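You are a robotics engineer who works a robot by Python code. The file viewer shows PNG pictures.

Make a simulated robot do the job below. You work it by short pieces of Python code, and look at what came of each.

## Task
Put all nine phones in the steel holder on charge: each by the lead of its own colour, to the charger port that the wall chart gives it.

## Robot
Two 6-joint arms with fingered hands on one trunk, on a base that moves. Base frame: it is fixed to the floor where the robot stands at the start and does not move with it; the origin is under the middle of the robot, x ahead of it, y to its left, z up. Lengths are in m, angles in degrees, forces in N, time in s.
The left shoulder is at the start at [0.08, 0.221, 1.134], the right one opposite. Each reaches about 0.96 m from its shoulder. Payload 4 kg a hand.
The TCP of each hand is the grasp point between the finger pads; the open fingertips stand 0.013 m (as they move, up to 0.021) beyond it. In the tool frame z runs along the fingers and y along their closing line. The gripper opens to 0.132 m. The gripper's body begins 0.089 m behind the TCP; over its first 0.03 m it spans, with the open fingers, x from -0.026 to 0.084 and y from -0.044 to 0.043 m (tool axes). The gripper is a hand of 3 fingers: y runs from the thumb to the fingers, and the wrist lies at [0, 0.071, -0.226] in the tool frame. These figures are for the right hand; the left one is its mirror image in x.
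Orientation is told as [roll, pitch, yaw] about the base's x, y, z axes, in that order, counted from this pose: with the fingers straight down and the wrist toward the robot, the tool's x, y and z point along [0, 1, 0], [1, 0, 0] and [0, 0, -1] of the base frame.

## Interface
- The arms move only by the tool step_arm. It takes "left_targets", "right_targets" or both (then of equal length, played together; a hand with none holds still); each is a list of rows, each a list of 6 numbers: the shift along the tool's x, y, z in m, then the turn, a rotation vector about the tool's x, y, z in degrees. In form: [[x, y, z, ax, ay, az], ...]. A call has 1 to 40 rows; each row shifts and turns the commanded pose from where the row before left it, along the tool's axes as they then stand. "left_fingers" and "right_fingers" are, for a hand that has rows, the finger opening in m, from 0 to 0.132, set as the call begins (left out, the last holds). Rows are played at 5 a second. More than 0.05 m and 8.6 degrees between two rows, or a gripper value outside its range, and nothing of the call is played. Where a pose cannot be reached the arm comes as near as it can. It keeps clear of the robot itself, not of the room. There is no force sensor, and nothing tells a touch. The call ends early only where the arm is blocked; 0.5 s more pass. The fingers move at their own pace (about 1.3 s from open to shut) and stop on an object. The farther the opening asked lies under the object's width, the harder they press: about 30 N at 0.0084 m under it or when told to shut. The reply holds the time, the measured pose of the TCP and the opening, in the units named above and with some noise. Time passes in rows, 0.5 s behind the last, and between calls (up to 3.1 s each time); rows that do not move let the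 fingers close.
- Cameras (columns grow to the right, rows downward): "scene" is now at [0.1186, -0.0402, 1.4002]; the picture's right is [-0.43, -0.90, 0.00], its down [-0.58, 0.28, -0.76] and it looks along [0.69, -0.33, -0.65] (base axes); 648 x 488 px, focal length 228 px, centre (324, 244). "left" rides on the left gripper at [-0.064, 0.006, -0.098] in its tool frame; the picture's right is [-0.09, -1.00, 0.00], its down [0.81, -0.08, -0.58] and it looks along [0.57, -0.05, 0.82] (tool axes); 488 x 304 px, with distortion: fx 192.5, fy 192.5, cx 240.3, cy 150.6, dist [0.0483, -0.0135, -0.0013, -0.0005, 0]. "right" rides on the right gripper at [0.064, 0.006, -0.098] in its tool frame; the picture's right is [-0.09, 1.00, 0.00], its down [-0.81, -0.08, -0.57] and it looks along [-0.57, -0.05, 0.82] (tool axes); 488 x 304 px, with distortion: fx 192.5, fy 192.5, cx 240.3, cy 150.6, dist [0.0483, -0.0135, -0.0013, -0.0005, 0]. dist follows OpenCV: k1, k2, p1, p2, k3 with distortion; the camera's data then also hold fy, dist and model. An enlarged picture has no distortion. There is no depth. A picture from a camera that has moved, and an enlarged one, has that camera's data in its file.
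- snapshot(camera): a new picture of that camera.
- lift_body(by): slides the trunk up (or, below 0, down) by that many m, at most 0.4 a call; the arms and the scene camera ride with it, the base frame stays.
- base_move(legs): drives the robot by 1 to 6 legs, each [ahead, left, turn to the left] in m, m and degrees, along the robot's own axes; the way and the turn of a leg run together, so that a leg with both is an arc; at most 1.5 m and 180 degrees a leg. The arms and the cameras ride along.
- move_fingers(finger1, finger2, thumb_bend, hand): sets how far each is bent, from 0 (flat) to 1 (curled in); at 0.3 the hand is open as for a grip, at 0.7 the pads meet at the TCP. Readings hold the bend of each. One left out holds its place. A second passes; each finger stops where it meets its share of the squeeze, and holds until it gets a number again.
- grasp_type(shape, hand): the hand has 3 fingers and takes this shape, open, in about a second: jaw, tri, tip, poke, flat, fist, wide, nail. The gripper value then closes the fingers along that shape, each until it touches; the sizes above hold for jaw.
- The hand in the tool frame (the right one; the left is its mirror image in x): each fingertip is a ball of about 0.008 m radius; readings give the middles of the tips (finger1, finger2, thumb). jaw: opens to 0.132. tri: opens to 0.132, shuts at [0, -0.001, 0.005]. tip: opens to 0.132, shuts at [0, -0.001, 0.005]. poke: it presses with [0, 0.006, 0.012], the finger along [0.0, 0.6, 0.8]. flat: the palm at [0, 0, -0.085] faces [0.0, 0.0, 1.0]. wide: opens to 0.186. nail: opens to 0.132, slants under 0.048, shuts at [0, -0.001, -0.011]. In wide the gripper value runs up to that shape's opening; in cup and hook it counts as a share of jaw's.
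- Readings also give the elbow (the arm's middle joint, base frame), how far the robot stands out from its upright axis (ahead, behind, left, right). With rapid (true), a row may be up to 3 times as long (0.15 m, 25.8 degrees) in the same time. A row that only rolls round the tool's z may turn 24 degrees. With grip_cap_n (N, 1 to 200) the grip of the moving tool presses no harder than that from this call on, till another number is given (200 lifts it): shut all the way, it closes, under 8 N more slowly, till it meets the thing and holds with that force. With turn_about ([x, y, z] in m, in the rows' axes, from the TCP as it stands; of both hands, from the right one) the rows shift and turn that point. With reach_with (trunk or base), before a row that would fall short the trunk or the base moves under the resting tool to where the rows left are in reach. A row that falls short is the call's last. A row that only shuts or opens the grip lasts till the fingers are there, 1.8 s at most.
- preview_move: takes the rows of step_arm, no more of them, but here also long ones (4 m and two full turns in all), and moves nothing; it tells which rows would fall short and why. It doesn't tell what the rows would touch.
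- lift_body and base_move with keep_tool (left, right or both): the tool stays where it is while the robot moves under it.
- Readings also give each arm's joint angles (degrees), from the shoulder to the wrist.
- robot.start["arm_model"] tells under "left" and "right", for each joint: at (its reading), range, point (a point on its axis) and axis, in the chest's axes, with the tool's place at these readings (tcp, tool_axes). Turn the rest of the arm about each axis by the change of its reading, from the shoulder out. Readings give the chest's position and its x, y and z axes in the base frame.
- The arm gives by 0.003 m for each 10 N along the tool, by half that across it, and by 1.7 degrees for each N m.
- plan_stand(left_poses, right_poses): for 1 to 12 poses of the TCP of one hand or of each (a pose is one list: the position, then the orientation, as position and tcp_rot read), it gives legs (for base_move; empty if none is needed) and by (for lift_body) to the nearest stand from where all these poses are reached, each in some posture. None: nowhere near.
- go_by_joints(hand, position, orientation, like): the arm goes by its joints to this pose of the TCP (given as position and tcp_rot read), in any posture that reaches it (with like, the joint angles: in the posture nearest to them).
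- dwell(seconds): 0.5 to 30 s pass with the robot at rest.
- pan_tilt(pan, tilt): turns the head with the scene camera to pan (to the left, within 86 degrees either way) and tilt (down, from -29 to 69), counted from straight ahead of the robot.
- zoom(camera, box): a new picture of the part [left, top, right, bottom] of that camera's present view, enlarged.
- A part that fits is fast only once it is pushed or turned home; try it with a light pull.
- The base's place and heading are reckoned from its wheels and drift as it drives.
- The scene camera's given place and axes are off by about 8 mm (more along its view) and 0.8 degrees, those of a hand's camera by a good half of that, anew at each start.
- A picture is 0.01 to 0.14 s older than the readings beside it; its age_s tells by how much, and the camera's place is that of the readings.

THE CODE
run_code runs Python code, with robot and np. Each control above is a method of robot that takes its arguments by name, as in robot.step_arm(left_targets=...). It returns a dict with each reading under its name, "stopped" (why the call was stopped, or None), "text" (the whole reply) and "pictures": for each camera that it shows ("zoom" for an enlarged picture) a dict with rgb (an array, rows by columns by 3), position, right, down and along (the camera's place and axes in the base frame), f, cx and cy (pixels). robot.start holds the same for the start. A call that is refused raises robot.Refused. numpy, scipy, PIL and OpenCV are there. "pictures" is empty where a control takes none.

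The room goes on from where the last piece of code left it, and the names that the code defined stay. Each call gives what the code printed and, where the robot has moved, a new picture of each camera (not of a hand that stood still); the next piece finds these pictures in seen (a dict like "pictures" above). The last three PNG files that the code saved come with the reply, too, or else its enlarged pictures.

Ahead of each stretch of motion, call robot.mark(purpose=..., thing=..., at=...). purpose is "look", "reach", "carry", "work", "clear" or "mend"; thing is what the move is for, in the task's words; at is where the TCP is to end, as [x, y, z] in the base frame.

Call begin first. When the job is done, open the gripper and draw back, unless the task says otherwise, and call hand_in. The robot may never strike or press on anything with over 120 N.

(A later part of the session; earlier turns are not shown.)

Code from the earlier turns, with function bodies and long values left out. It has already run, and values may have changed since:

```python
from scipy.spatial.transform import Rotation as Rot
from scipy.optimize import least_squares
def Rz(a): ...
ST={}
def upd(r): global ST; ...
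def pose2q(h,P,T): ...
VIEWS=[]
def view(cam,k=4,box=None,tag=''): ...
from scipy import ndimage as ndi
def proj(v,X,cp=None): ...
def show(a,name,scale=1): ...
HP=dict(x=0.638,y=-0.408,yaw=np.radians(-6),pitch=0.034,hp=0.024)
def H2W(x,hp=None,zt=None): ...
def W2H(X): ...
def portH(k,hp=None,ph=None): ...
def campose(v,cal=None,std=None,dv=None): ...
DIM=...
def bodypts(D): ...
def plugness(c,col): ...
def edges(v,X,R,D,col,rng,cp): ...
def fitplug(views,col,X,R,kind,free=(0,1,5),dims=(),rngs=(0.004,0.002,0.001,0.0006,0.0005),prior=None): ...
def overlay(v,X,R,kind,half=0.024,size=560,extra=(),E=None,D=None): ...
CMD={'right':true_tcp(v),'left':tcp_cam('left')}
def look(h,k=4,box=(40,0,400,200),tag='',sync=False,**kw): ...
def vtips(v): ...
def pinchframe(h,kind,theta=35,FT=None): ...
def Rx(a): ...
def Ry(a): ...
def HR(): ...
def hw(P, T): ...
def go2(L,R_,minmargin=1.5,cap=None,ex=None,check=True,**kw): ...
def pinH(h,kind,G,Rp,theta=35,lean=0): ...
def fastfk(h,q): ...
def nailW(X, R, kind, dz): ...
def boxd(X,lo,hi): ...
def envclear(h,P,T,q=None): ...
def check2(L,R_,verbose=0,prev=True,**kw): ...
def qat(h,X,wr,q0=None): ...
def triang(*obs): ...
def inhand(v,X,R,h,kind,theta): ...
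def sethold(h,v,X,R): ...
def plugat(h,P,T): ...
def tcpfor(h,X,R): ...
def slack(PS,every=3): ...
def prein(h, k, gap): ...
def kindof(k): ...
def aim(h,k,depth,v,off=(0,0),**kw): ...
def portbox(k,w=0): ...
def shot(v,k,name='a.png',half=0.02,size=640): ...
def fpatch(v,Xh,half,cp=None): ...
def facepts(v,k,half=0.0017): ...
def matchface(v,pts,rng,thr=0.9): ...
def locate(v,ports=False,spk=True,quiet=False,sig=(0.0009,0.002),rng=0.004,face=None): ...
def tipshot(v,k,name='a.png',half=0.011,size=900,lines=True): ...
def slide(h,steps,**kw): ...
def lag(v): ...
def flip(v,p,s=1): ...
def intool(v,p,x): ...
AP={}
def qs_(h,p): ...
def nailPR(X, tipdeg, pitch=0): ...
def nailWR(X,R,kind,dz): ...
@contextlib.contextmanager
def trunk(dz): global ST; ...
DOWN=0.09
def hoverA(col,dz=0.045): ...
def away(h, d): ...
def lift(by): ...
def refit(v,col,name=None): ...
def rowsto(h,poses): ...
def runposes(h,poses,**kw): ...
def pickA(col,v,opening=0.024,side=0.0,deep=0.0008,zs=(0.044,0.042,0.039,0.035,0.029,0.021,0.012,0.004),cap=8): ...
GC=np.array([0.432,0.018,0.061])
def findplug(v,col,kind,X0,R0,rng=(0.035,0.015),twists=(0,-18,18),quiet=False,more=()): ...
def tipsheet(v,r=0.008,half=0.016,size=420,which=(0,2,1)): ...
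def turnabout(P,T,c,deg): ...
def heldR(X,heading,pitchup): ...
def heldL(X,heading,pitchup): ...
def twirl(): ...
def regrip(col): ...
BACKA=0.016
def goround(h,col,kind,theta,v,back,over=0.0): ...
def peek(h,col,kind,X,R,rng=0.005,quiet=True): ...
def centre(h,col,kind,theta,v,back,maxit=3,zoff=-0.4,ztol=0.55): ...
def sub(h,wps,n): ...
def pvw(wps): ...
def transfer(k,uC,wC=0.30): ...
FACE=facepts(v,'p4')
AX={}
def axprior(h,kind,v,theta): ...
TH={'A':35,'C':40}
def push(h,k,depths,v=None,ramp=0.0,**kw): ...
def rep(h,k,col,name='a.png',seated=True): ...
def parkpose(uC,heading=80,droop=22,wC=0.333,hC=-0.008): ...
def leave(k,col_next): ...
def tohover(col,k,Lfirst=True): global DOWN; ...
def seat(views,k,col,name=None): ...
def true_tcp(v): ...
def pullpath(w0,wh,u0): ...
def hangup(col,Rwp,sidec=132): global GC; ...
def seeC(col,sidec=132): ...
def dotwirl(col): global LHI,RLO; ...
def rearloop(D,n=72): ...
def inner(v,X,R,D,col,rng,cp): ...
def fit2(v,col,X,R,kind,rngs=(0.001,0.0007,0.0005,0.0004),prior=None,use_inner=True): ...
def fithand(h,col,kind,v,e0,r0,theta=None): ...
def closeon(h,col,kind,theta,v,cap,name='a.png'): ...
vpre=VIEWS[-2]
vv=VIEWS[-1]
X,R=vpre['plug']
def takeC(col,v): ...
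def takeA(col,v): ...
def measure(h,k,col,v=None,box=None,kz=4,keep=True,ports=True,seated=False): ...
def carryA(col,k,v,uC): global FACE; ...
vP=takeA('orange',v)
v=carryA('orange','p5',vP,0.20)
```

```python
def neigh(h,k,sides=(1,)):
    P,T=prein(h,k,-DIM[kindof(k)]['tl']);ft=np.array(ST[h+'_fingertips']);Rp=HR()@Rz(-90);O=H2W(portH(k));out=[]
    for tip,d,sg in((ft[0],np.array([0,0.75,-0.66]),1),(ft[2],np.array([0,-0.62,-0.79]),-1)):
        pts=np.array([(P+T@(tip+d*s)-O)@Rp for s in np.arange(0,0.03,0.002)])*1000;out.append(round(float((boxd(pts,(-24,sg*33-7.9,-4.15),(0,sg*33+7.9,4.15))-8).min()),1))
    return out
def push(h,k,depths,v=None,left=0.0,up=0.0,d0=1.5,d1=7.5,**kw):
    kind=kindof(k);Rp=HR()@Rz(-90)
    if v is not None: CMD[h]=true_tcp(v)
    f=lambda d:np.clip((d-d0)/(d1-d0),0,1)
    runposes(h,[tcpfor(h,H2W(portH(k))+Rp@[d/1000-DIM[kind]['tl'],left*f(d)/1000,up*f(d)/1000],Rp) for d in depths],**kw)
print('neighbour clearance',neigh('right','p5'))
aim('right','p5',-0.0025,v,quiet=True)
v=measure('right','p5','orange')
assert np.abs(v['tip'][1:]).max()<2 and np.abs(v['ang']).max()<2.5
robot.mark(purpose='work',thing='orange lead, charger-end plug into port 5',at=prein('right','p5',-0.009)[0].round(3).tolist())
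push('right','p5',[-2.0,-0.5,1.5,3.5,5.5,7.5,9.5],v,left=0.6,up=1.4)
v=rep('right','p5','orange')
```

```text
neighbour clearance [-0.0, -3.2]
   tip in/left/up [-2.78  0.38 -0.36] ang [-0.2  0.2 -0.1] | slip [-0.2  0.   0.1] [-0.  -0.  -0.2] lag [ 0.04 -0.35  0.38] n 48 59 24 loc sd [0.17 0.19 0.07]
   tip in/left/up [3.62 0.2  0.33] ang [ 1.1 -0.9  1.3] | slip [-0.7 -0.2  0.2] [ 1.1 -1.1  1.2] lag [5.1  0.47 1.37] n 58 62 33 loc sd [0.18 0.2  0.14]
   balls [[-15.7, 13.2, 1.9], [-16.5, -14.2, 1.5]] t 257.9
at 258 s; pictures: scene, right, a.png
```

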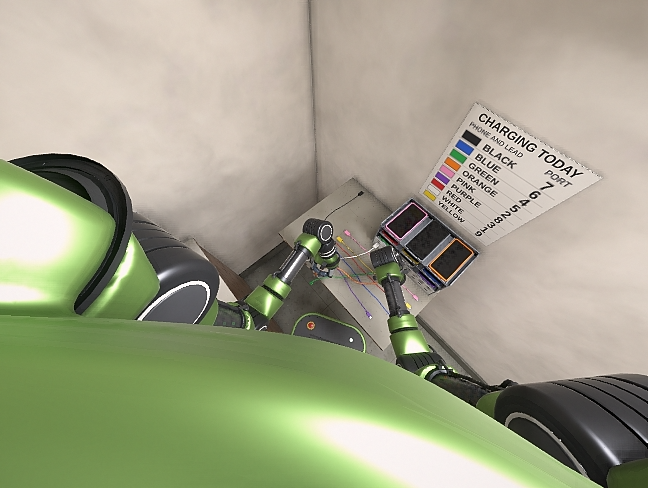

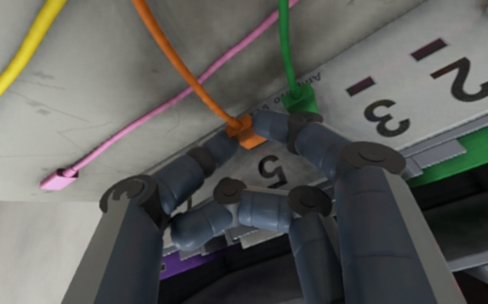

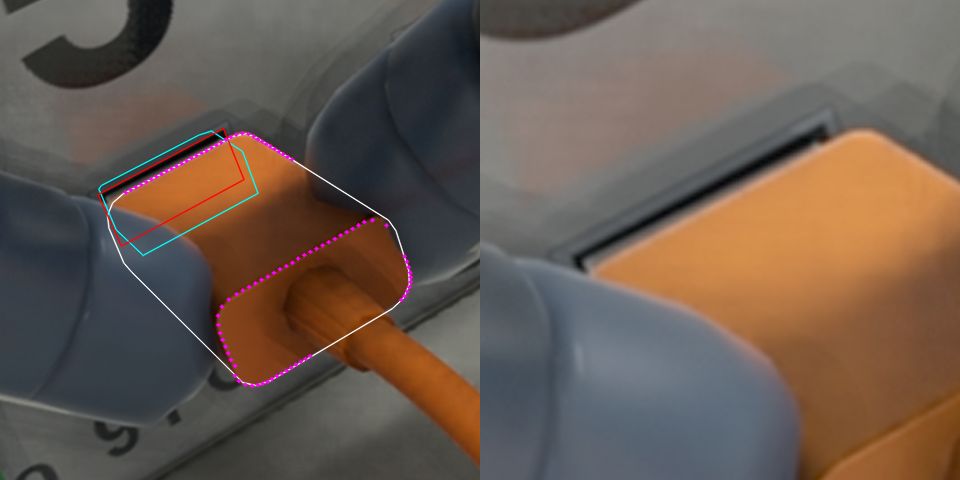

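```python
slide('right',[(1.5,0.3,0.2),(1.5,0.2,0),(1.5,0,0),(1.3,0,0)])
v=rep('right','p5','orange')
```

```text
slide [(1.5, 0.3, 0.2), (1.5, 0.2, 0), (1.5, 0, 0), (1.3, 0, 0)] stopped None opening 0.0116 t 259.1
   tip in/left/up [7.84 0.2  0.33] ang [2.6 1.5 1.4] | slip [-1.4 -0.3 -0.5] [ 1.4  2.4 -0. ] lag [5.33 0.69 0.68] n 66 67 33 loc sd [0.17 0.18 0.13]
   balls [[-15.2, 12.9, 1.1], [-15.0, -14.3, 1.2]] t 259.1
at 259 s; pictures: scene, right, a.png
```

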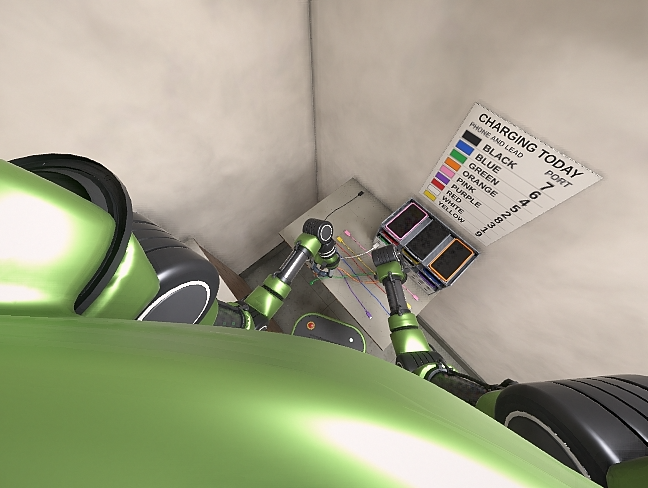

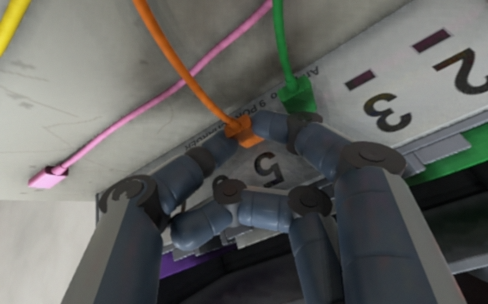

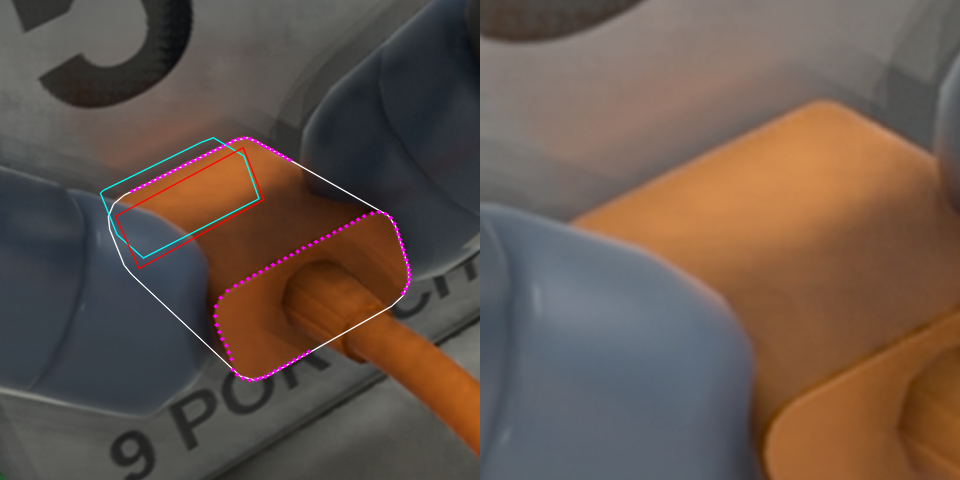

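```python
def front(v,k):  # where the ray over the body's upper front edge meets the face, mm over the port's middle
    X,R=v['plug'];D=DIM[kindof(k)];o=campose(v)[0];Q=X+R@[-0.0003,0,D['H']/2];O=H2W(portH(k));n=HR()[:,1];m=o+(Q-o)*((O-o)@n)/((Q-o)@n);return round(float((m-O)[2]*1000),2)
f0=front(v,'p5');slide('right',[(1.3,0,0)]);v=rep('right','p5','orange',name=None);f1=front(v,'p5');print(f0,f1)
if f1-f0<0.2:
    slide('right',[(-2.6,-0.3,-0.5),(-2.6,-0.4,-0.5),(-2.7,-0.3,-0.3)]);v=rep('right','p5','orange');print(front(v,'p5'))
```

```text
slide [(1.3, 0, 0)] stopped None opening 0.0115 t 259.9
   tip in/left/up [8.   0.07 0.22] ang [3.  2.2 1.1] | slip [-1.1 -0.2 -0.1] [ 0.5  0.6 -0.3] lag [5.32 0.55 0.55] n 63 67 31 loc sd [0.17 0.18 0.13]
   balls [[-14.1, 13.0, 1.0], [-13.8, -14.2, 1.3]] t 259.9
4.08 4.17
slide [(-2.6, -0.3, -0.5), (-2.6, -0.4, -0.5), (-2.7, -0.3, -0.3)] stopped None opening 0.0118 t 260.8
   tip in/left/up [7.96 0.1  0.41] ang [2.4 0.2 0.2] | slip [1.1 0.1 0.7] [-0.7 -1.6 -0.7] lag [-1.34 -0.58  0.08] n 66 70 34 loc sd [0.17 0.18 0.13]
   balls [[-14.7, 12.8, 1.2], [-14.7, -14.4, 0.9]] t 260.8
3.99
at 261 s; pictures: scene, a.png
```

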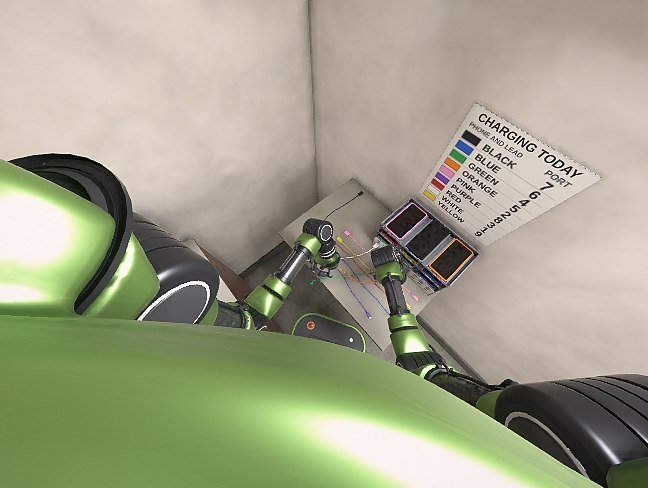

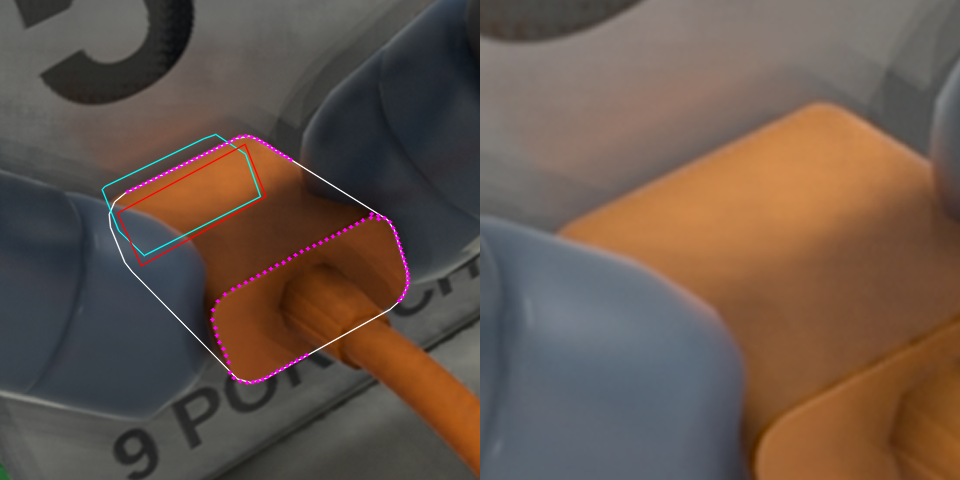

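```python
def release(col,k,uC,df=0.016,dt=0.07):
    b=ST['right_bend']
    robot.mark(purpose='clear',thing=col+' lead, charger-end plug',at=away('right',(0,0.009,0.032))[0].round(3).tolist())
    upd(robot.move_fingers(finger1=round(b[0]-df,3),thumb_bend=round(b[2]-dt,3),hand='right'));print(b,ST['right_bend'],np.array(ST['right_fingertips'])[[0,2]].tolist())
    Lpk=parkpose(uC,80,35,0.338,-0.021);L=[(Lpk[0]+HR()@[0.004,-0.004,0.03],Lpk[1]),Lpk];R_=[away('right',(0,0.009,0.032))]
    check2(L,R_,v=0.025,w=6,mode='hyb',prev=False)
    robot.mark(purpose='carry',thing=col+' lead, phone-end plug to the table edge',at=Lpk[0].round(3).tolist())
    go2(L,R_,v=0.025,w=6,mode='hyb')
    upd(robot.move_fingers(finger1=0.6,thumb_bend=0.6,hand='left'))
def survey(ks):
    vz_=view('scene',8,(375,232,430,290),'ports');locate(vz_,ports=True,spk=False,sig=(0.002,0.002),quiet=True)
    vl=view('left',6,(405,150,488,270),'ports from left');locate(vl,ports=True,quiet=True)
    for k,col in ks:
        try: seat([vl],k,col)
        except Exception as e: print(e)
    vs=view('scene',4,(270,200,450,330),'all');show(vs['rgb'],'a.png',1.1);return vs
release('orange','p5',0.168)
vB=tohover('blue','p5')
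vs=survey([('p5','orange'),('p4','green')])
```

```text
[0.66, 1.0, 0.7] [0.64, 1.0, 0.63] [[0.012, 0.0193, 0.0034], [0.0, -0.02, 0.005]]
  left 7 rows margin 17 jump 6 {'wall': (382, 0), 'holder': (194, 0), 'table': (16, 6), 'desk': (228, 6)} end q [-12. -21.  93.  39. -78.  85.]
  right 7 rows margin 10 jump 2 {'wall': (200, 0), 'holder': (5, 0), 'table': (34, 0), 'desk': (481, 6)} end q [ -25.   -6.   90.  -30. -105.   -0.]
  arms apart mm 109 at row 0 end 168
left 7 rows; margin 17 reading-cmd [-1.7 -2.2 -1.9] [-0.27  0.19  0.07] chest 1.5812 t 264.2
right 7 rows; margin 10 reading-cmd [ 1.2 -1.2 -1. ] [-0.12 -0.16 -0.  ] chest 1.5812 t 264.2
  left 20 rows margin 12 jump 5 {'wall': (436, 2), 'holder': (243, 1), 'table': (20, 0), 'desk': (232, 0)} end q [  51.  -14.  124.   66. -103.   71.]
  right 20 rows margin 11 jump 6 {'wall': (214, 0), 'holder': (19, 0), 'table': (67, 0), 'desk': (434, 19)} end q [ -48.   18.   79.  -40.  -90. -100.]
  arms apart mm 121 at row 19 end 121
left hand would fall short: row 12, 13, 14, 15, 16, 17, 18, 19, 20 (row 12: the arm would meet the robot's body; short by 0.017 m and 3.0 degrees; another posture of the arm reaches the last pose; with reach_with the robot looks for a place from which the rows are in reach)
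left fingertips at the last pose, as now bent (base frame): [[1.142, -0.11, 1.115], [1.085, -0.101, 1.156], [1.099, -0.136, 1.124]]
right fingertips at the last pose, as now bent (base frame): [[0.901, -0.26, 1.007], [0.916, -0.304, 1.057], [0.905, -0.301, 1.009]]
Traceback (most recent call last):
  File "code150", line 18, in <module>
    vB=tohover('blue','p5')
  File "code138", line 8, in tohover
    go2(L,R_,v=0.04,w=8,mode='hyb')
    ~~~^^^^^^^^^^^^^^^^^^^^^^^^^^^^
  File "code59", line 29, in go2
    if 'fall short' in t: print(t);raise RuntimeError('preview')
                                   ^^^^^^^^^^^^^^^^^^^^^^^^^^^^^
RuntimeError: preview
at 267 s; pictures: scene, right, left
```

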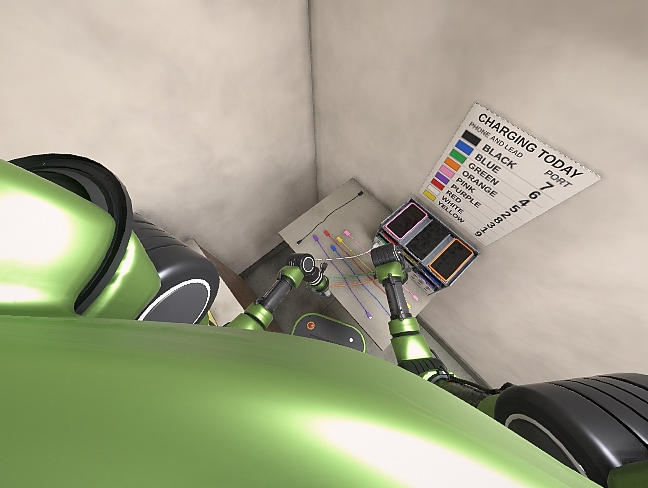

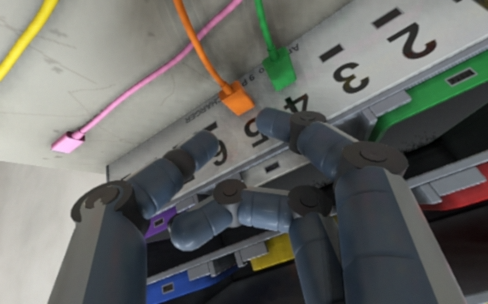

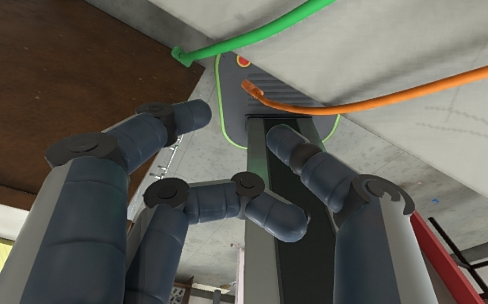

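```python
_ec=envclear
def envclear(h,P,T,q=None):
    q=pose2q(h,P,T) if q is None else q;d=_ec(h,P,T,q);E=fastfk(h,q)[2];d['body']=max(E[0]+0.045,abs(E[1])-0.185);return d
def tohover(col,k,wait=(0.45,0.33)):
    global DOWN
    DOWN=round(ST['chest position'][2]-1.471,3)
    LWp=hw(*pinH('left','C',[*wait,0.15+DOWN],Rz(115)@Ry(75),40));u=W2H(CMD['left'][0])[0]
    L=[away('left',(0.012,-0.012,0.06)),qat('left',(0.25+u*0.5,0.255,0.15),(48,-98,76),[10,-10,110]),LWp];R_=leave(k,col)[1:]
    check2(L,R_,v=0.04,w=8,mode='hyb',prev=False)
    robot.mark(purpose='reach',thing=col+' lead, charger-end plug',at=nailWR(*AP[col],'A',0)[0].round(3).tolist())
    go2(L,R_,v=0.04,w=8,mode='hyb')
    upd(robot.grasp_type(shape='nail',hand='right'));lift(-DOWN)
    v=look('right',4,(100,40,380,230),f'R over {col} A');refit(v,col);return v
vB=tohover('blue','p5')
vs=survey([('p5','orange'),('p4','green')])
```

```text
left 20 rows margin 12 jump 5 {'wall': (397, 9), 'holder': (229, 5), 'table': (19, 0), 'desk': (233, 0), 'body': (38, 6)} end q [  51.  -14.  124.   66. -103.   71.]
  right 20 rows margin 11 jump 6 {'wall': (214, 0), 'holder': (19, 0), 'table': (67, 0), 'desk': (434, 19), 'body': (86, 4)} end q [ -48.   18.   79.  -40.  -90. -100.]
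  arms apart mm 107 at row 9 end 121
left 20 rows; margin 12 reading-cmd [ 0.4  0.6 -1. ] [-0.14 -0.09  0.15] chest 1.5806 t 271.7
right 20 rows; margin 11 reading-cmd [ 0.4 -0.8  1.4] [-0.35 -0.24 -0.21] chest 1.5806 t 271.7
lift -0.11 got -0.1095 chest 1.4711 stopped None t 274.4
locate R over blue A 10 [] 0 med 0.05 dv [-0.58 -0.04  0.57] [0.03 0.04 0.06] sd [0.25 0.26 0.13]
   true-cmd mm [ 0.33 -2.06  0.95] [-0.24 -0.25 -0.14]
blue [0.2523 0.1507 0.0041] -4.0 {'n': 154, 'tot': 154, 'inl': 150, 'med': 0.023}
  seat p5 orange gap/left/up [-1.54 -0.04  0.26] [10.  -9.6 -0.5] {'n': 3, 'tot': 221, 'inl': 1, 'med': 0.329}
numpy/_core/fromnumeric.py:3860: RuntimeWarning: Mean of empty slice.
  return _methods._mean(a, axis=axis, dtype=dtype,
numpy/_core/_methods.py:144: RuntimeWarning: invalid value encountered in scalar divide
  ret = ret.dtype.type(ret / rcount)
  seat p4 green gap/left/up [-0.  0.  0.] [0. 0. 0.] {'n': 0, 'tot': 218, 'inl': 0, 'med': nan}
at 274 s; pictures: scene, right, left, a.png
```

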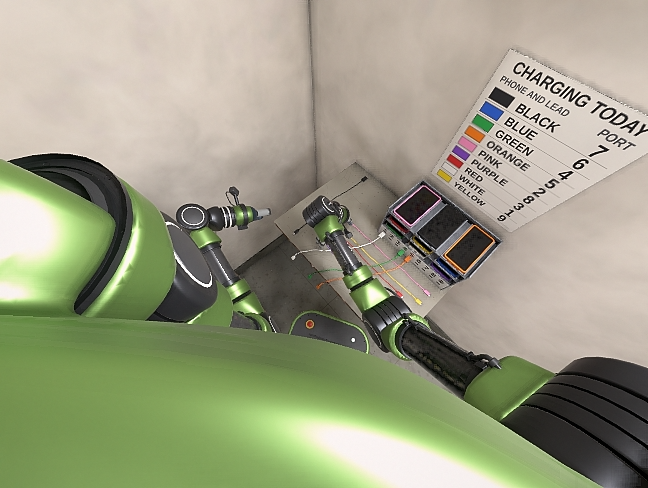

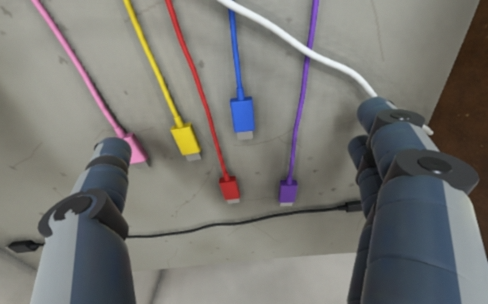

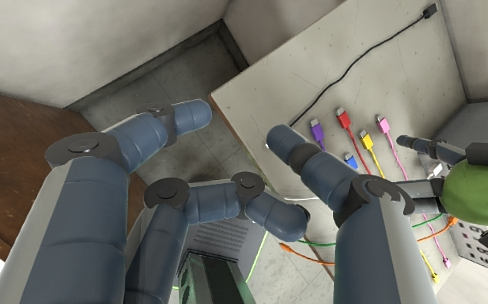

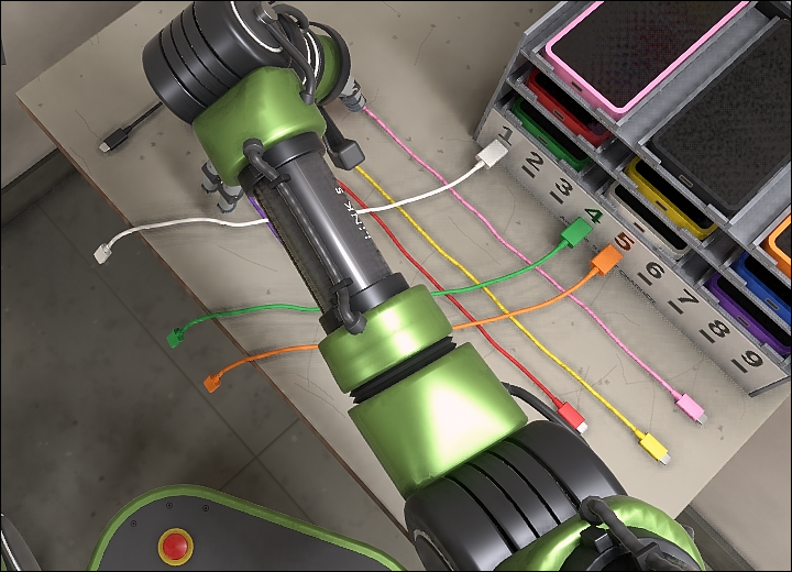

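```python
def survey(ks,name=None):
    vz_=view('scene',8,(375,228,445,290),'ports');locate(vz_,ports=True,spk=False,sig=(0.002,0.002),quiet=True)
    for k,col in ks:
        try: seat([vz_],k,col)
        except Exception as e: print(e)
    if name: vs=view('scene',4,(270,200,450,330),'all');show(vs['rgb'],name,1.1)
survey([('p5','orange'),('p4','green')])
v=pickA('blue',vB)
def pullfront(w0,u0):
    return [hw(*nailPR([u0+0.09,w0,0.035],0,8)),hw(*nailPR([0.50,w0,0.12],358,35)),hw(*nailPR([0.51,w0,0.23],352,60)),hw(*nailPR([0.44,w0-0.005,0.343],335,86))]
Rwp=pullfront(0.152,0.253)
PS=check2(None,Rwp,verbose=5,v=0.026,w=6,mode='hyb',g=(0,0,-0.007))
```

```text
seat p5 orange gap/left/up [-0.39 -0.29  0.01] [ 1.7 -2.2  0.1] {'n': 159, 'tot': 159, 'inl': 155, 'med': 0.037}
  seat p4 green gap/left/up [-0.11  0.09 -0.01] [ 1.8 -4.1 -0.6] {'n': 159, 'tot': 159, 'inl': 159, 'med': 0.029}
shut 0.0129 [[0.0119, 0.0077, -0.0111], [-0.012, 0.0059, -0.0105], [-0.0005, -0.0215, -0.0135]]
up 0.0088 [[0.0117, 0.005, -0.0124], [-0.0122, 0.0051, -0.0107], [-0.0002, -0.0189, -0.0129]] 281.8
  right 22 rows margin 17 jump 7 {'wall': (287, 0), 'holder': (130, 0), 'table': (24, 0), 'desk': (375, 21), 'body': (210, 21)} end q [-58.  20.  91. -77. -66. -27.]
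  arms apart mm 61 at row 7 end 104
    0 (array([0.26, 0.15, 0.01]), array([-48.,  18.,  74., -40., -86., -97.])) 109
    5 (array([0.39, 0.15, 0.04]), array([-50.,  32.,  56., -40., -72., -89.])) 65
    10 (array([0.5 , 0.15, 0.11]), array([-51.,  41.,  47., -44., -58., -71.])) 69
    15 (array([0.52, 0.15, 0.24]), array([-52.,  29.,  74., -53., -56., -52.])) 91
    20 (array([0.45, 0.14, 0.34]), array([-57.,  20.,  90., -75., -65., -28.])) 103
   ['every row is in reach']
at 282 s; pictures: scene, right, a.png
```

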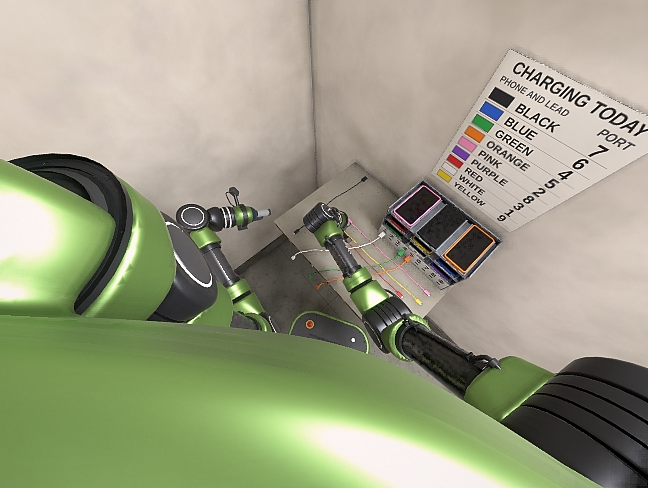

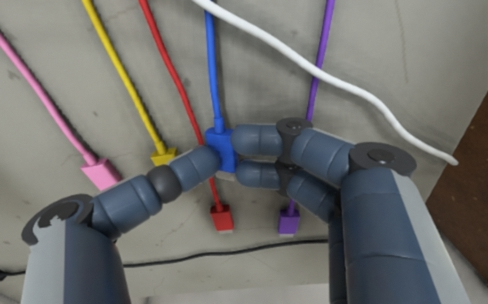

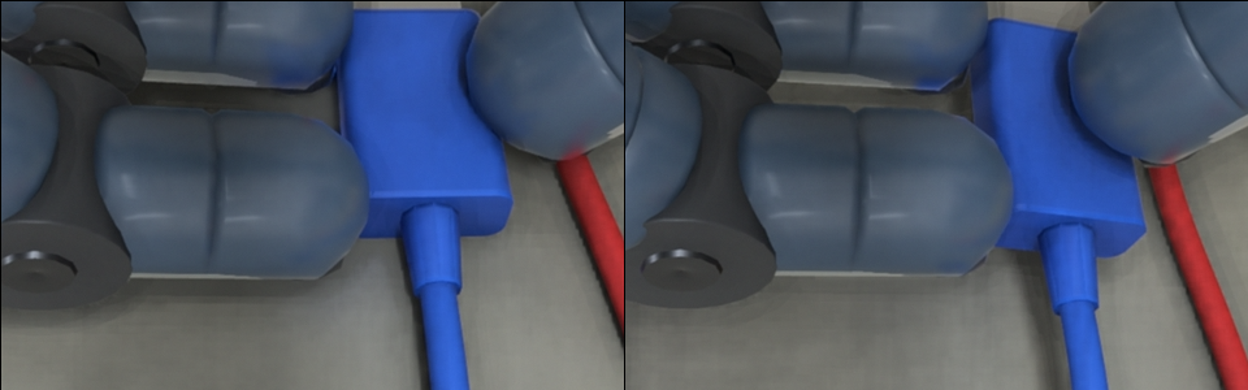

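```python
go2(None,Rwp,v=0.026,w=6,mode='hyb',g=(0,0,-0.007));print(ST['right_gripper_width'])
vs=view('scene',4,(250,190,450,330),'all');show(vs['rgb'],'a.png',1.1)
```

```text
right 22 rows; margin 17 reading-cmd [ 2.4  0.1 -1.5] [-0.03  0.14  0.23] chest 1.4704 t 286.6
0.0079
at 287 s; pictures: scene, right, a.png
```

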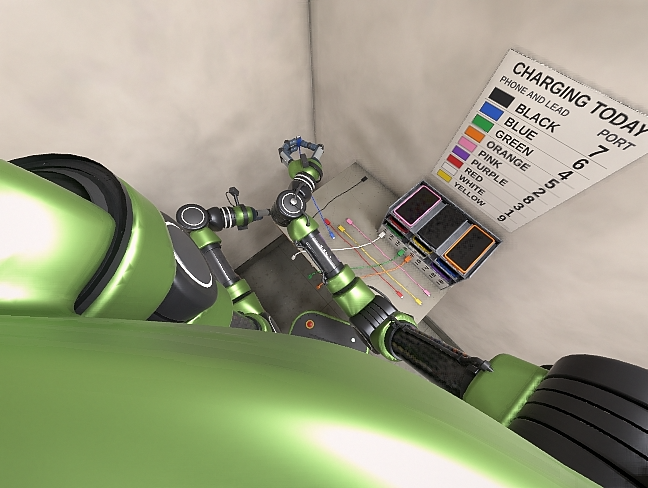

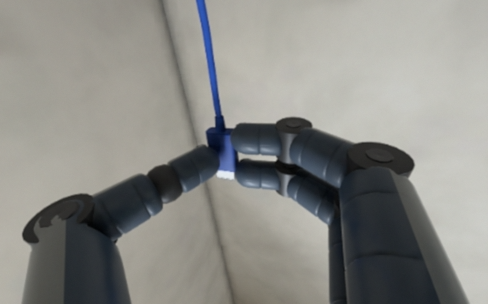

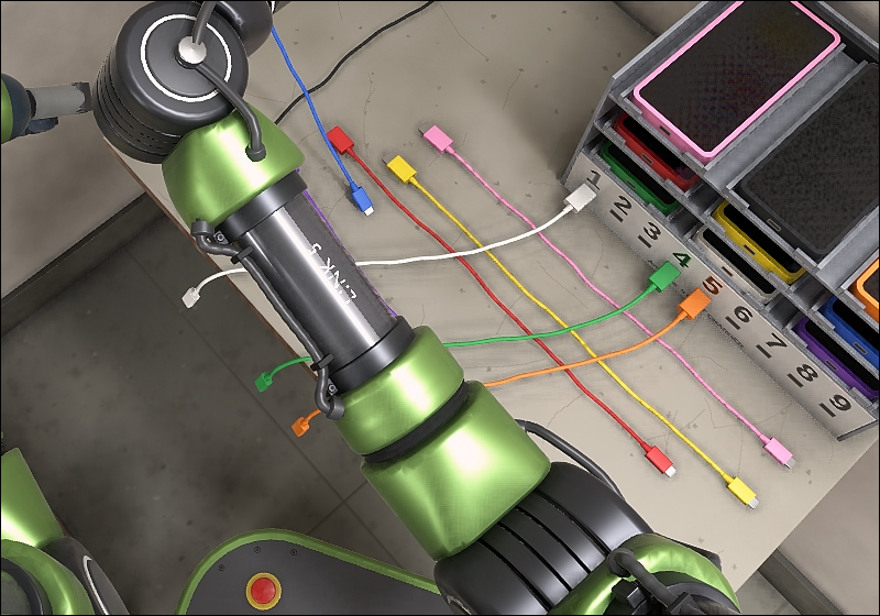

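```python
def hangfront(col,wh=0.08,sidec=128):
    global GC
    lift(round(1.58-ST['chest position'][2],3));assert ST['right_gripper_width']>0.004
    ft=np.array(ST['right_fingertips']);yo=(ft[:2,1].mean()+ft[2,1])/2
    Rh=hw(*nailPR([0.43,wh,0.452],297,88));c=W2H(Rh[0]+Rh[1]@[0,yo,-0.003]);GC=np.array([c[0]+0.002,c[1]-0.001,c[2]-0.392])
    Lpre=hw(*pinH('left','C',GC+Rz(sidec)[:,0]*0.036,Rz(sidec)@Ry(90),40));kw=dict(v=0.03,w=6,mode='hyb',stretch=False,delay=(2,0))
    check2([Lpre],[Rh],prev=False,**kw)
    robot.mark(purpose='reach',thing=col+' lead, phone-end plug',at=H2W(GC).round(3).tolist())
    go2([Lpre],[Rh],**kw);print(ST['right_gripper_width'],GC.round(3))
def settle(h,col,kind,X,R,box=(170,40,330,150),maxwait=3):
    """wait while the hanging plug still swings"""
    prev=None
    for i in range(maxwait+1):
        v=view(h,3,list(box),f'{h} pre {col} {kind}');locate(v,quiet=True);X1,R1=findplug(v,col,kind,X,R,twists=(0,),quiet=True);Xh=inhand(v,X1,R1,h,kind,TH[kind])[0]
        if prev is not None:
            print('   swing mm',(Xh-prev).round(1))
            if np.abs(Xh-prev).max()<1.0: break
        prev=Xh
        if i<maxwait: upd(robot.dwell(seconds=0.65))
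hangfront('blue')
```

```text
lift 0.11 got 0.1099 chest 1.5803 stopped None t 288.4
  left 15 rows margin 14 jump 7 {'wall': (274, 14), 'holder': (200, 14), 'table': (51, 14), 'desk': (252, 10), 'body': (56, 7)} end q [  4.  -6.  73.  99. -31.  27.]
  right 15 rows margin 13 jump 7 {'wall': (262, 8), 'holder': (308, 0), 'table': (317, 0), 'desk': (456, 2), 'body': (211, 0)} end q [ -58.   41.   56.  -90. -102.   -7.]
  arms apart mm 82 at row 3 end 112
left 15 rows; margin 14 reading-cmd [ 0.1  2.2 -1.1] [-0.05 -0.17  0.11] chest 1.5805 t 293.3
right 15 rows; margin 13 reading-cmd [ 2.1  2.4 -0.9] [-0.11  0.28  0.13] chest 1.5805 t 293.3
0.0079 [0.428 0.072 0.06 ]
at 294 s; pictures: scene, right, left
```

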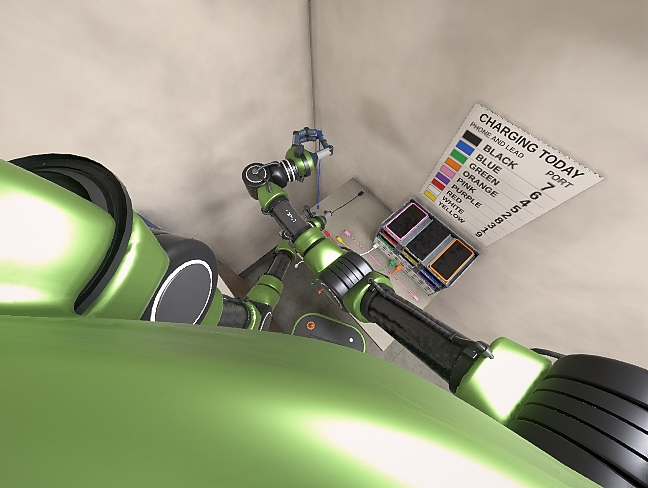

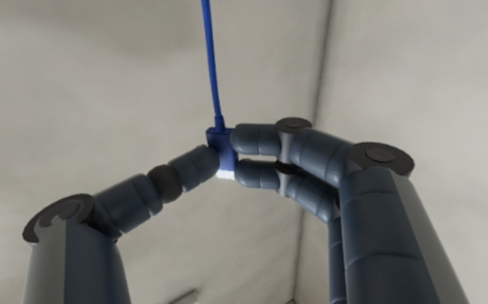

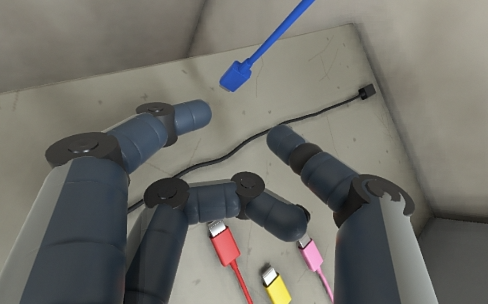

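```python
v=seeC('blue',128);print(robot.snapshot(camera='left')['text'])
```

```text
locate L pre blue C 13 [] 0 med 0.05 dv [ 0.13  0.01 -0.17] [0.01 0.16 0.11] sd [0.18 0.18 0.18]
   true-cmd mm [-0.31  0.81  0.19] [-0.27 -0.05 -0.13]
   blue C score 0.68 [0.4325 0.0815 0.0455] {'fw': array([ 0.017,  0.028, -0.999]), 'side': 132.7} {'n': 112, 'tot': 112, 'inl': 112, 'med': 0.007} others [(0.99, 132.7), (0.99, 132.7)]
[array([ 14.7,  -9.4, -32.5]), array([-4.8, -0.9, -1.9])]
taken
at 294 s; pictures: a.png
```

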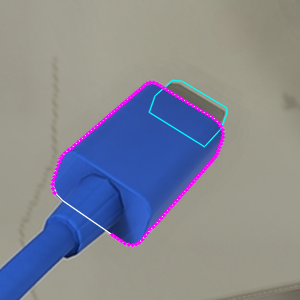

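```python
vLC=takeC('blue',v)
dotwirl('blue')
GA=np.array([0.397,0.185,0.066]);v=regrip('blue');show(overlay(v,*v['plug'],'A',size=300,E=v['E']),'b.png',1)
```

```text
blue C score 0.61 [0.4315 0.0779 0.045 ] {'fw': array([ 0.016,  0.017, -1.   ]), 'side': 132.4} {'n': 92, 'tot': 92, 'inl': 91, 'med': 0.022} others []
   off [-0.73  1.61 -1.34] [0.6 0.6 0.5]
   off [-1.86  0.34  0.01] [0.8 0.6 0.5]
closed [0.67, 1.0, 0.73] 0.0094 t 297.7
   in hand [array([10.5, -1.5,  1. ]), array([5.1, 0.5, 0.2])] balls [[-10.0, -11.2, 0.8], [-11.6, 13.9, -1.6]] {'n': 46, 'tot': 47, 'inl': 44, 'inner': 24, 'bias': 0.0}
  left 30 rows margin 17 jump 10 {'wall': (258, 0), 'holder': (203, 0), 'table': (53, 0), 'desk': (261, 3), 'body': (90, 24)} end q [-23. -10. 120. -84. -90.  14.]
  right 30 rows margin 14 jump 9 {'wall': (244, 14), 'holder': (74, 18), 'table': (59, 29), 'desk': (333, 29), 'body': (139, 18)} end q [-45.  14.  51.  88. -28.  10.]
  arms apart mm 88 at row 29 end 88
  span [0.348 0.348 0.341]
left 30 rows; margin 17 reading-cmd [-0.2 -1.8 -0.1] [0.32 0.18 0.13] chest 1.5793 t 304.5
right 30 rows; margin 14 reading-cmd [ 1.3 -0.1  1.3] [ 0.22 -0.03  0.03] chest 1.5793 t 304.5
0.0091 0.0
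[0.62, 0.94, 0.6] 309.4 [-49.   9.  55. 124. -23.   0.]
locate R pre blue A 6 [] 0 med 0.05 dv [-0.55 -1.68  0.  ] [0.14 0.12 0.13] sd [0.36 0.43 0.37]
   true-cmd mm [ 0.65  1.1  -0.15] [-0.1   0.39 -0.26]
   blue A score 0.73 [0.4148 0.187  0.0505] {'fw': array([ 0.047, -0.016, -0.999]), 'side': 151.5} {'n': 153, 'tot': 153, 'inl': 153, 'med': 0.016} others [(0.98, 151.5), (0.98, 151.5)]
at 309 s; pictures: scene, right, left, a.png, b.png
```

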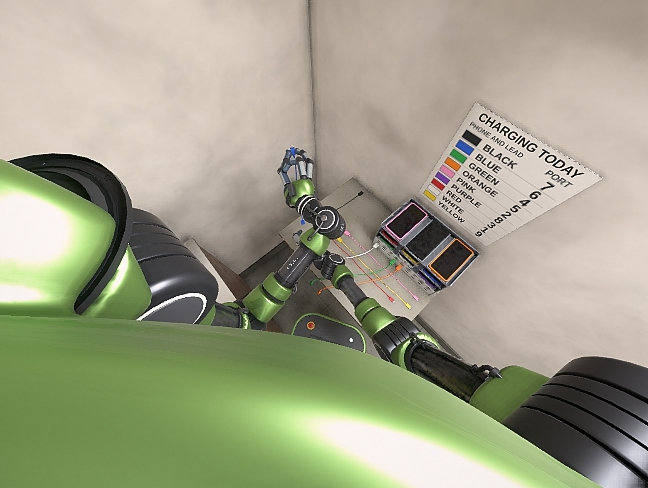

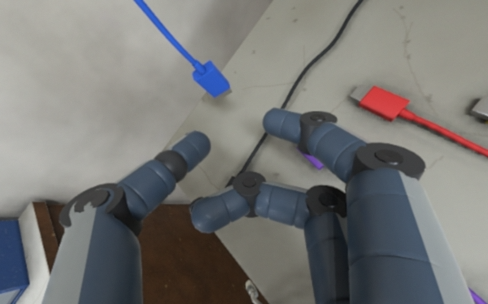

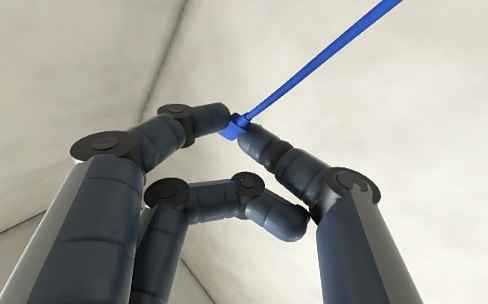

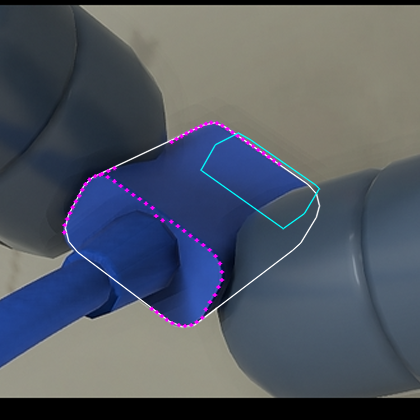

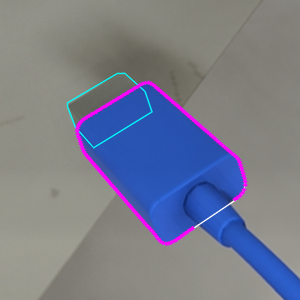

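```python
def relook(h,col,kind,v,box=(130,20,330,170)):
    X,R=v['plug'];v2=view(h,4,list(box),f'{h} pre {col} {kind}');locate(v2,quiet=True);findplug(v2,col,kind,X,R,rng=(0.01,0.025),twists=(0,));return v2
v=relook('right','blue','A',v)
vP=takeA('blue',v)
v=carryA('blue','p6',vP,0.17);print('neighbour clearance',neigh('right','p6'));shot(v,'p6',half=0.035,size=500)
```

```text
blue A score 0.75 [0.4145 0.1869 0.0506] {'fw': array([ 0.048, -0.016, -0.999]), 'side': 151.7} {'n': 153, 'tot': 153, 'inl': 153, 'med': 0.017} others []
   blue A score 0.69 [0.4144 0.186  0.0511] {'fw': array([ 0.04 , -0.016, -0.999]), 'side': 151.3} {'n': 126, 'tot': 126, 'inl': 126, 'med': 0.025} others []
   off [0.11 0.17 0.38] [ 0.6 -0.4  0.4]
closed [0.66, 1.0, 0.7] 0.0122 t 312.4
   in hand [array([18.2,  2.2, -0.1]), array([-1.5, -0.6,  1.7])] balls [[-17.6, 12.6, 0.2], [-18.7, -15.0, -0.6]] {'n': 54, 'tot': 54, 'inl': 53, 'inner': 26, 'bias': 0.07}
  left 28 rows margin 13 jump 6 {'wall': (349, 0), 'holder': (180, 27), 'table': (77, 27), 'desk': (279, 0), 'body': (63, 10)} end q [-23. -11. 101.  29. -96. 111.]
  right 28 rows margin 12 jump 8 {'wall': (224, 27), 'holder': (29, 27), 'table': (31, 27), 'desk': (306, 0), 'body': (60, 14)} end q [ -24.  -10.   88.  -29. -101.    3.]
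  arms apart mm 72 at row 8 end 82
  span at home 0.317
left 28 rows; margin 13 reading-cmd [ 0.2 -2.8 -0.3] [0.07 0.15 0.01] chest 1.5792 t 319.2
right 28 rows; margin 12 reading-cmd [ 0.7  1.2 -1. ] [-0.05 -0.19 -0.45] chest 1.5792 t 319.2
0.0091 0.0121
   tip in/left/up [-18.88  -0.82  -1.14] ang [ 1.3  0.2 -1.3] | slip [-0.8  0.1 -0. ] [ 1.1  0.4 -0.9] lag [2.13 0.66 1.15] n 50 57 11 loc sd [0.19 0.24 0.07]
neighbour clearance [-1.4, -3.6]
at 319 s; pictures: scene, right, left, a.png
```

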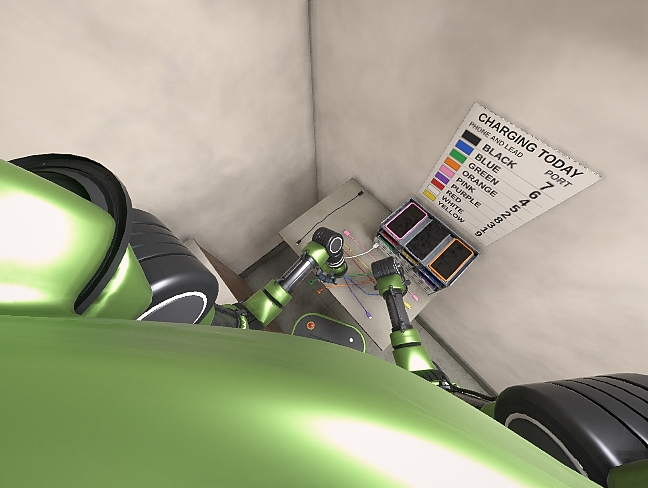

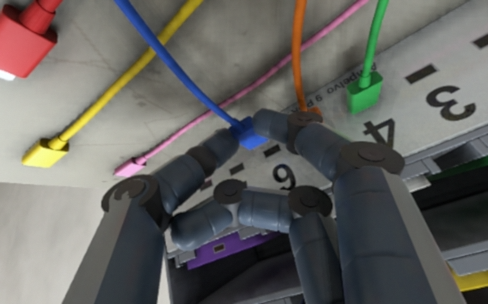

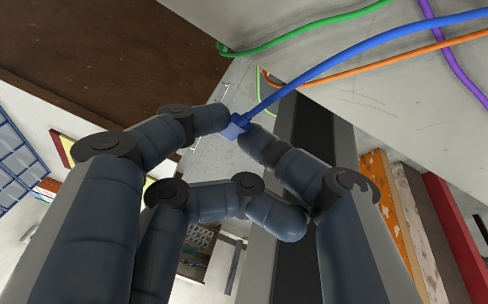

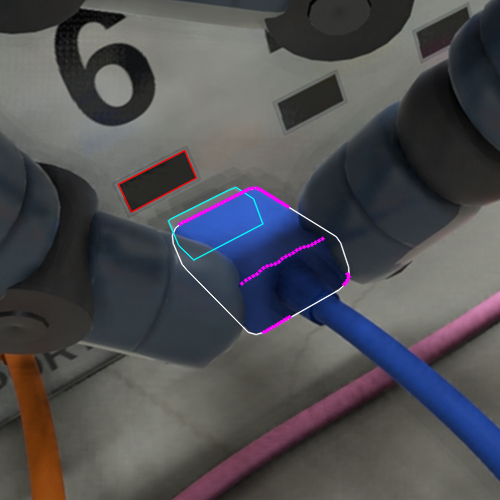

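```python
def insertA(col,k,v,left=0.9,up=1.4):
    aim('right',k,-0.0025,v,quiet=True);v=measure('right',k,col)
    assert np.abs(v['tip'][1:]).max()<2 and np.abs(v['ang']).max()<2.5
    robot.mark(purpose='work',thing=f'{col} lead, charger-end plug into port {k[1]}',at=prein('right',k,-0.009)[0].round(3).tolist())
    push('right',k,[-2.0,-0.5,1.5,3.5,5.5,7.5,9.5],v,left=left,up=up);tot=np.array([left,up])
    for it in range(4):
        v=rep('right',k,col,name='a.png');f=front(v,k);print('   front',f)
        if f>3.85: break
        assert v['tip'][0]>1.5 and np.abs(v['ang'][1:]).max()<6 and v['lag'][0]<7.5,'binding'
        d=min(max(9-v['tip'][0],1.5)+0.5,6.2);lat=np.clip([0.35*v['ang'][2],-0.35*v['ang'][1]],-1.2,1.2);n=int(np.ceil(d/1.6));tot+=lat
        slide('right',[(round(d/n,2),round(lat[0]/2,2)*(i<2),round(lat[1]/2,2)*(i<2)) for i in range(n)])
    else: raise RuntimeError('not home')
    back=-(v['lag'][0]+1.0+1.3);b=-tot*0.7
    slide('right',[(1.0,0,0)]+[(round(back/3,2),round(b[0]/3,2),round(b[1]/3,2))]*3)
    v=rep('right',k,col);print('   front after pull',front(v,k));return v
v=insertA('blue','p6',v)
```

```text
tip in/left/up [-4.2   0.77 -0.69] ang [-0.3  0.4  0.2] | slip [-0.2  0.   0.1] [-0.1  0.1 -0.1] lag [ 1.48 -0.62  0.6 ] n 52 66 12 loc sd [0.1  0.17 0.04]
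   tip in/left/up [4.71 0.14 0.3 ] ang [2.  1.3 2.5] | slip [-0.8 -0.8 -1.3] [2.2 1.1 2.5] lag [ 3.92  0.29 -0.45] n 50 65 24 loc sd [0.11 0.19 0.05]
   balls [[-16.8, 12.7, 1.1], [-16.9, -15.0, -0.0]] t 322.0
   front 2.64
slide [(np.float64(1.6), np.float64(0.43), np.float64(-0.23)), (np.float64(1.6), np.float64(0.43), np.float64(-0.23)), (np.float64(1.6), np.float64(0.0), np.float64(-0.0))] stopped None opening 0.0119 t 323.0
   tip in/left/up [8.27 0.19 0.14] ang [2.8 0.9 1.3] | slip [-0.2 -0.3  0.2] [ 0.6 -0.5 -1.2] lag [ 5.01  0.6  -0.45] n 55 66 34 loc sd [0.17 0.19 0.1 ]
   balls [[-16.9, 12.7, 0.9], [-16.4, -15.0, 0.1]] t 323.0
   front 3.99
slide [(1.0, 0, 0), (np.float64(-2.44), np.float64(-0.41), np.float64(-0.22)), (np.float64(-2.44), np.float64(-0.41), np.float64(-0.22)), (np.float64(-2.44), np.float64(-0.41), np.float64(-0.22))] stopped None opening 0.0121 t 324.2
   tip in/left/up [8.54 0.11 0.15] ang [2.8 0.4 0.7] | slip [ 1.  -0.1  0.1] [-0.1 -0.1 -0.5] lag [-0.53 -0.77 -0.86] n 53 57 18 loc sd [0.17 0.19 0.1 ]
   balls [[-17.9, 12.6, 0.9], [-17.2, -15.0, -0.0]] t 324.2
   front after pull 4.03
at 324 s; pictures: scene, right, a.png
```

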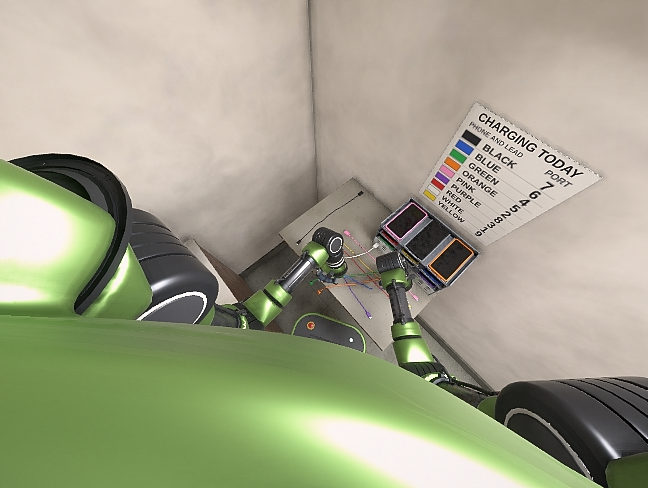

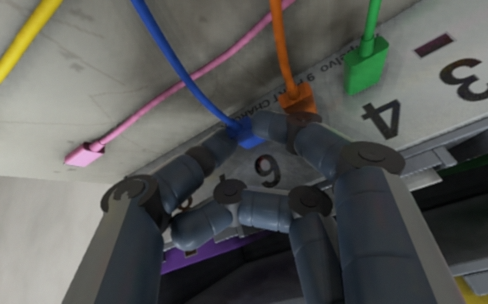

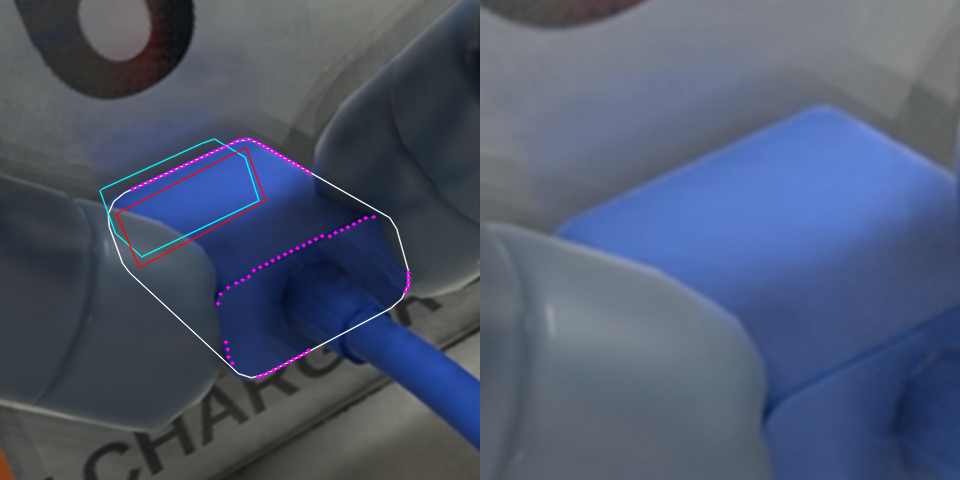

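```python
def slide(h,steps,**kw):
    Rp=HR()@Rz(-90);P,T=CMD[h];rows=[]
    for d in steps:
        d=Rp@(np.array(d if np.ndim(d) else (d,0,0),float)/1000);rows.append(np.r_[T.T@d,0,0,0].tolist());P=P+d
    upd(robot.step_arm(**{h+'_targets':rows},**kw));CMD[h]=(P,T)
    print('slide',np.round(np.sum([np.array(d if np.ndim(d) else (d,0,0),float) for d in steps],0),1),ST['stopped'] or '')
release('blue','p6',0.125)
XK=H2W(np.array([0.377,0.258,0.0032]));RK=HR()@Rz(90)
vs=view('scene',8,(270,205,330,260),'black C');XK,RK,D,info=fitplug([vs],'black',XK,RK,'C');print(W2H(XK).round(4),np.degrees(np.arctan2(RK[1,0],RK[0,0])-HP['yaw']).round(1),info)
show(overlay(vs,XK,RK,'C',size=300),'a.png',1)
Lwp=[away('left',(0.012,-0.012,0.06)),qat('left',(0.27,0.27,0.10),(34,-100,68),[0,-10,100]),nailW(XK,RK,'C',0.045)]
PS=check2(Lwp,None,v=0.04,w=8,mode='hyb',prev=False)
```

```text
[0.67, 1.0, 0.7] [0.66, 1.0, 0.64] [[0.0118, 0.0142, 0.005], [-0.0001, -0.0213, 0.005]]
  left 7 rows margin 22 jump 8 {'wall': (384, 0), 'holder': (189, 0), 'table': (17, 6), 'desk': (232, 6), 'body': (68, 1)} end q [-29. -23.  95.  36. -66.  98.]
  right 7 rows margin 11 jump 2 {'wall': (201, 0), 'holder': (6, 0), 'table': (34, 0), 'desk': (486, 0), 'body': (101, 6)} end q [ -22.   -9.   93.  -32. -104.   -3.]
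  arms apart mm 100 at row 0 end 148
left 7 rows; margin 22 reading-cmd [-0.4 -2.4  1.3] [0.15 0.13 0.46] chest 1.5792 t 327.8
right 7 rows; margin 11 reading-cmd [ 1.8 -2.3 -0.2] [-0.07 -0.14 -0.1 ] chest 1.5792 t 327.8
[0.3761 0.2571 0.0032] 97.1 {'n': 116, 'tot': 116, 'inl': 92, 'med': 0.089}
  left 11 rows margin 8 jump 11 {'wall': (355, 10), 'holder': (214, 4), 'table': (21, 0), 'desk': (237, 0), 'body': (48, 5)} end q [  15.    6.   77.   32. -107.   55.]
  arms apart mm 131 at row 2 end 282
at 329 s; pictures: scene, right, left, a.png
```

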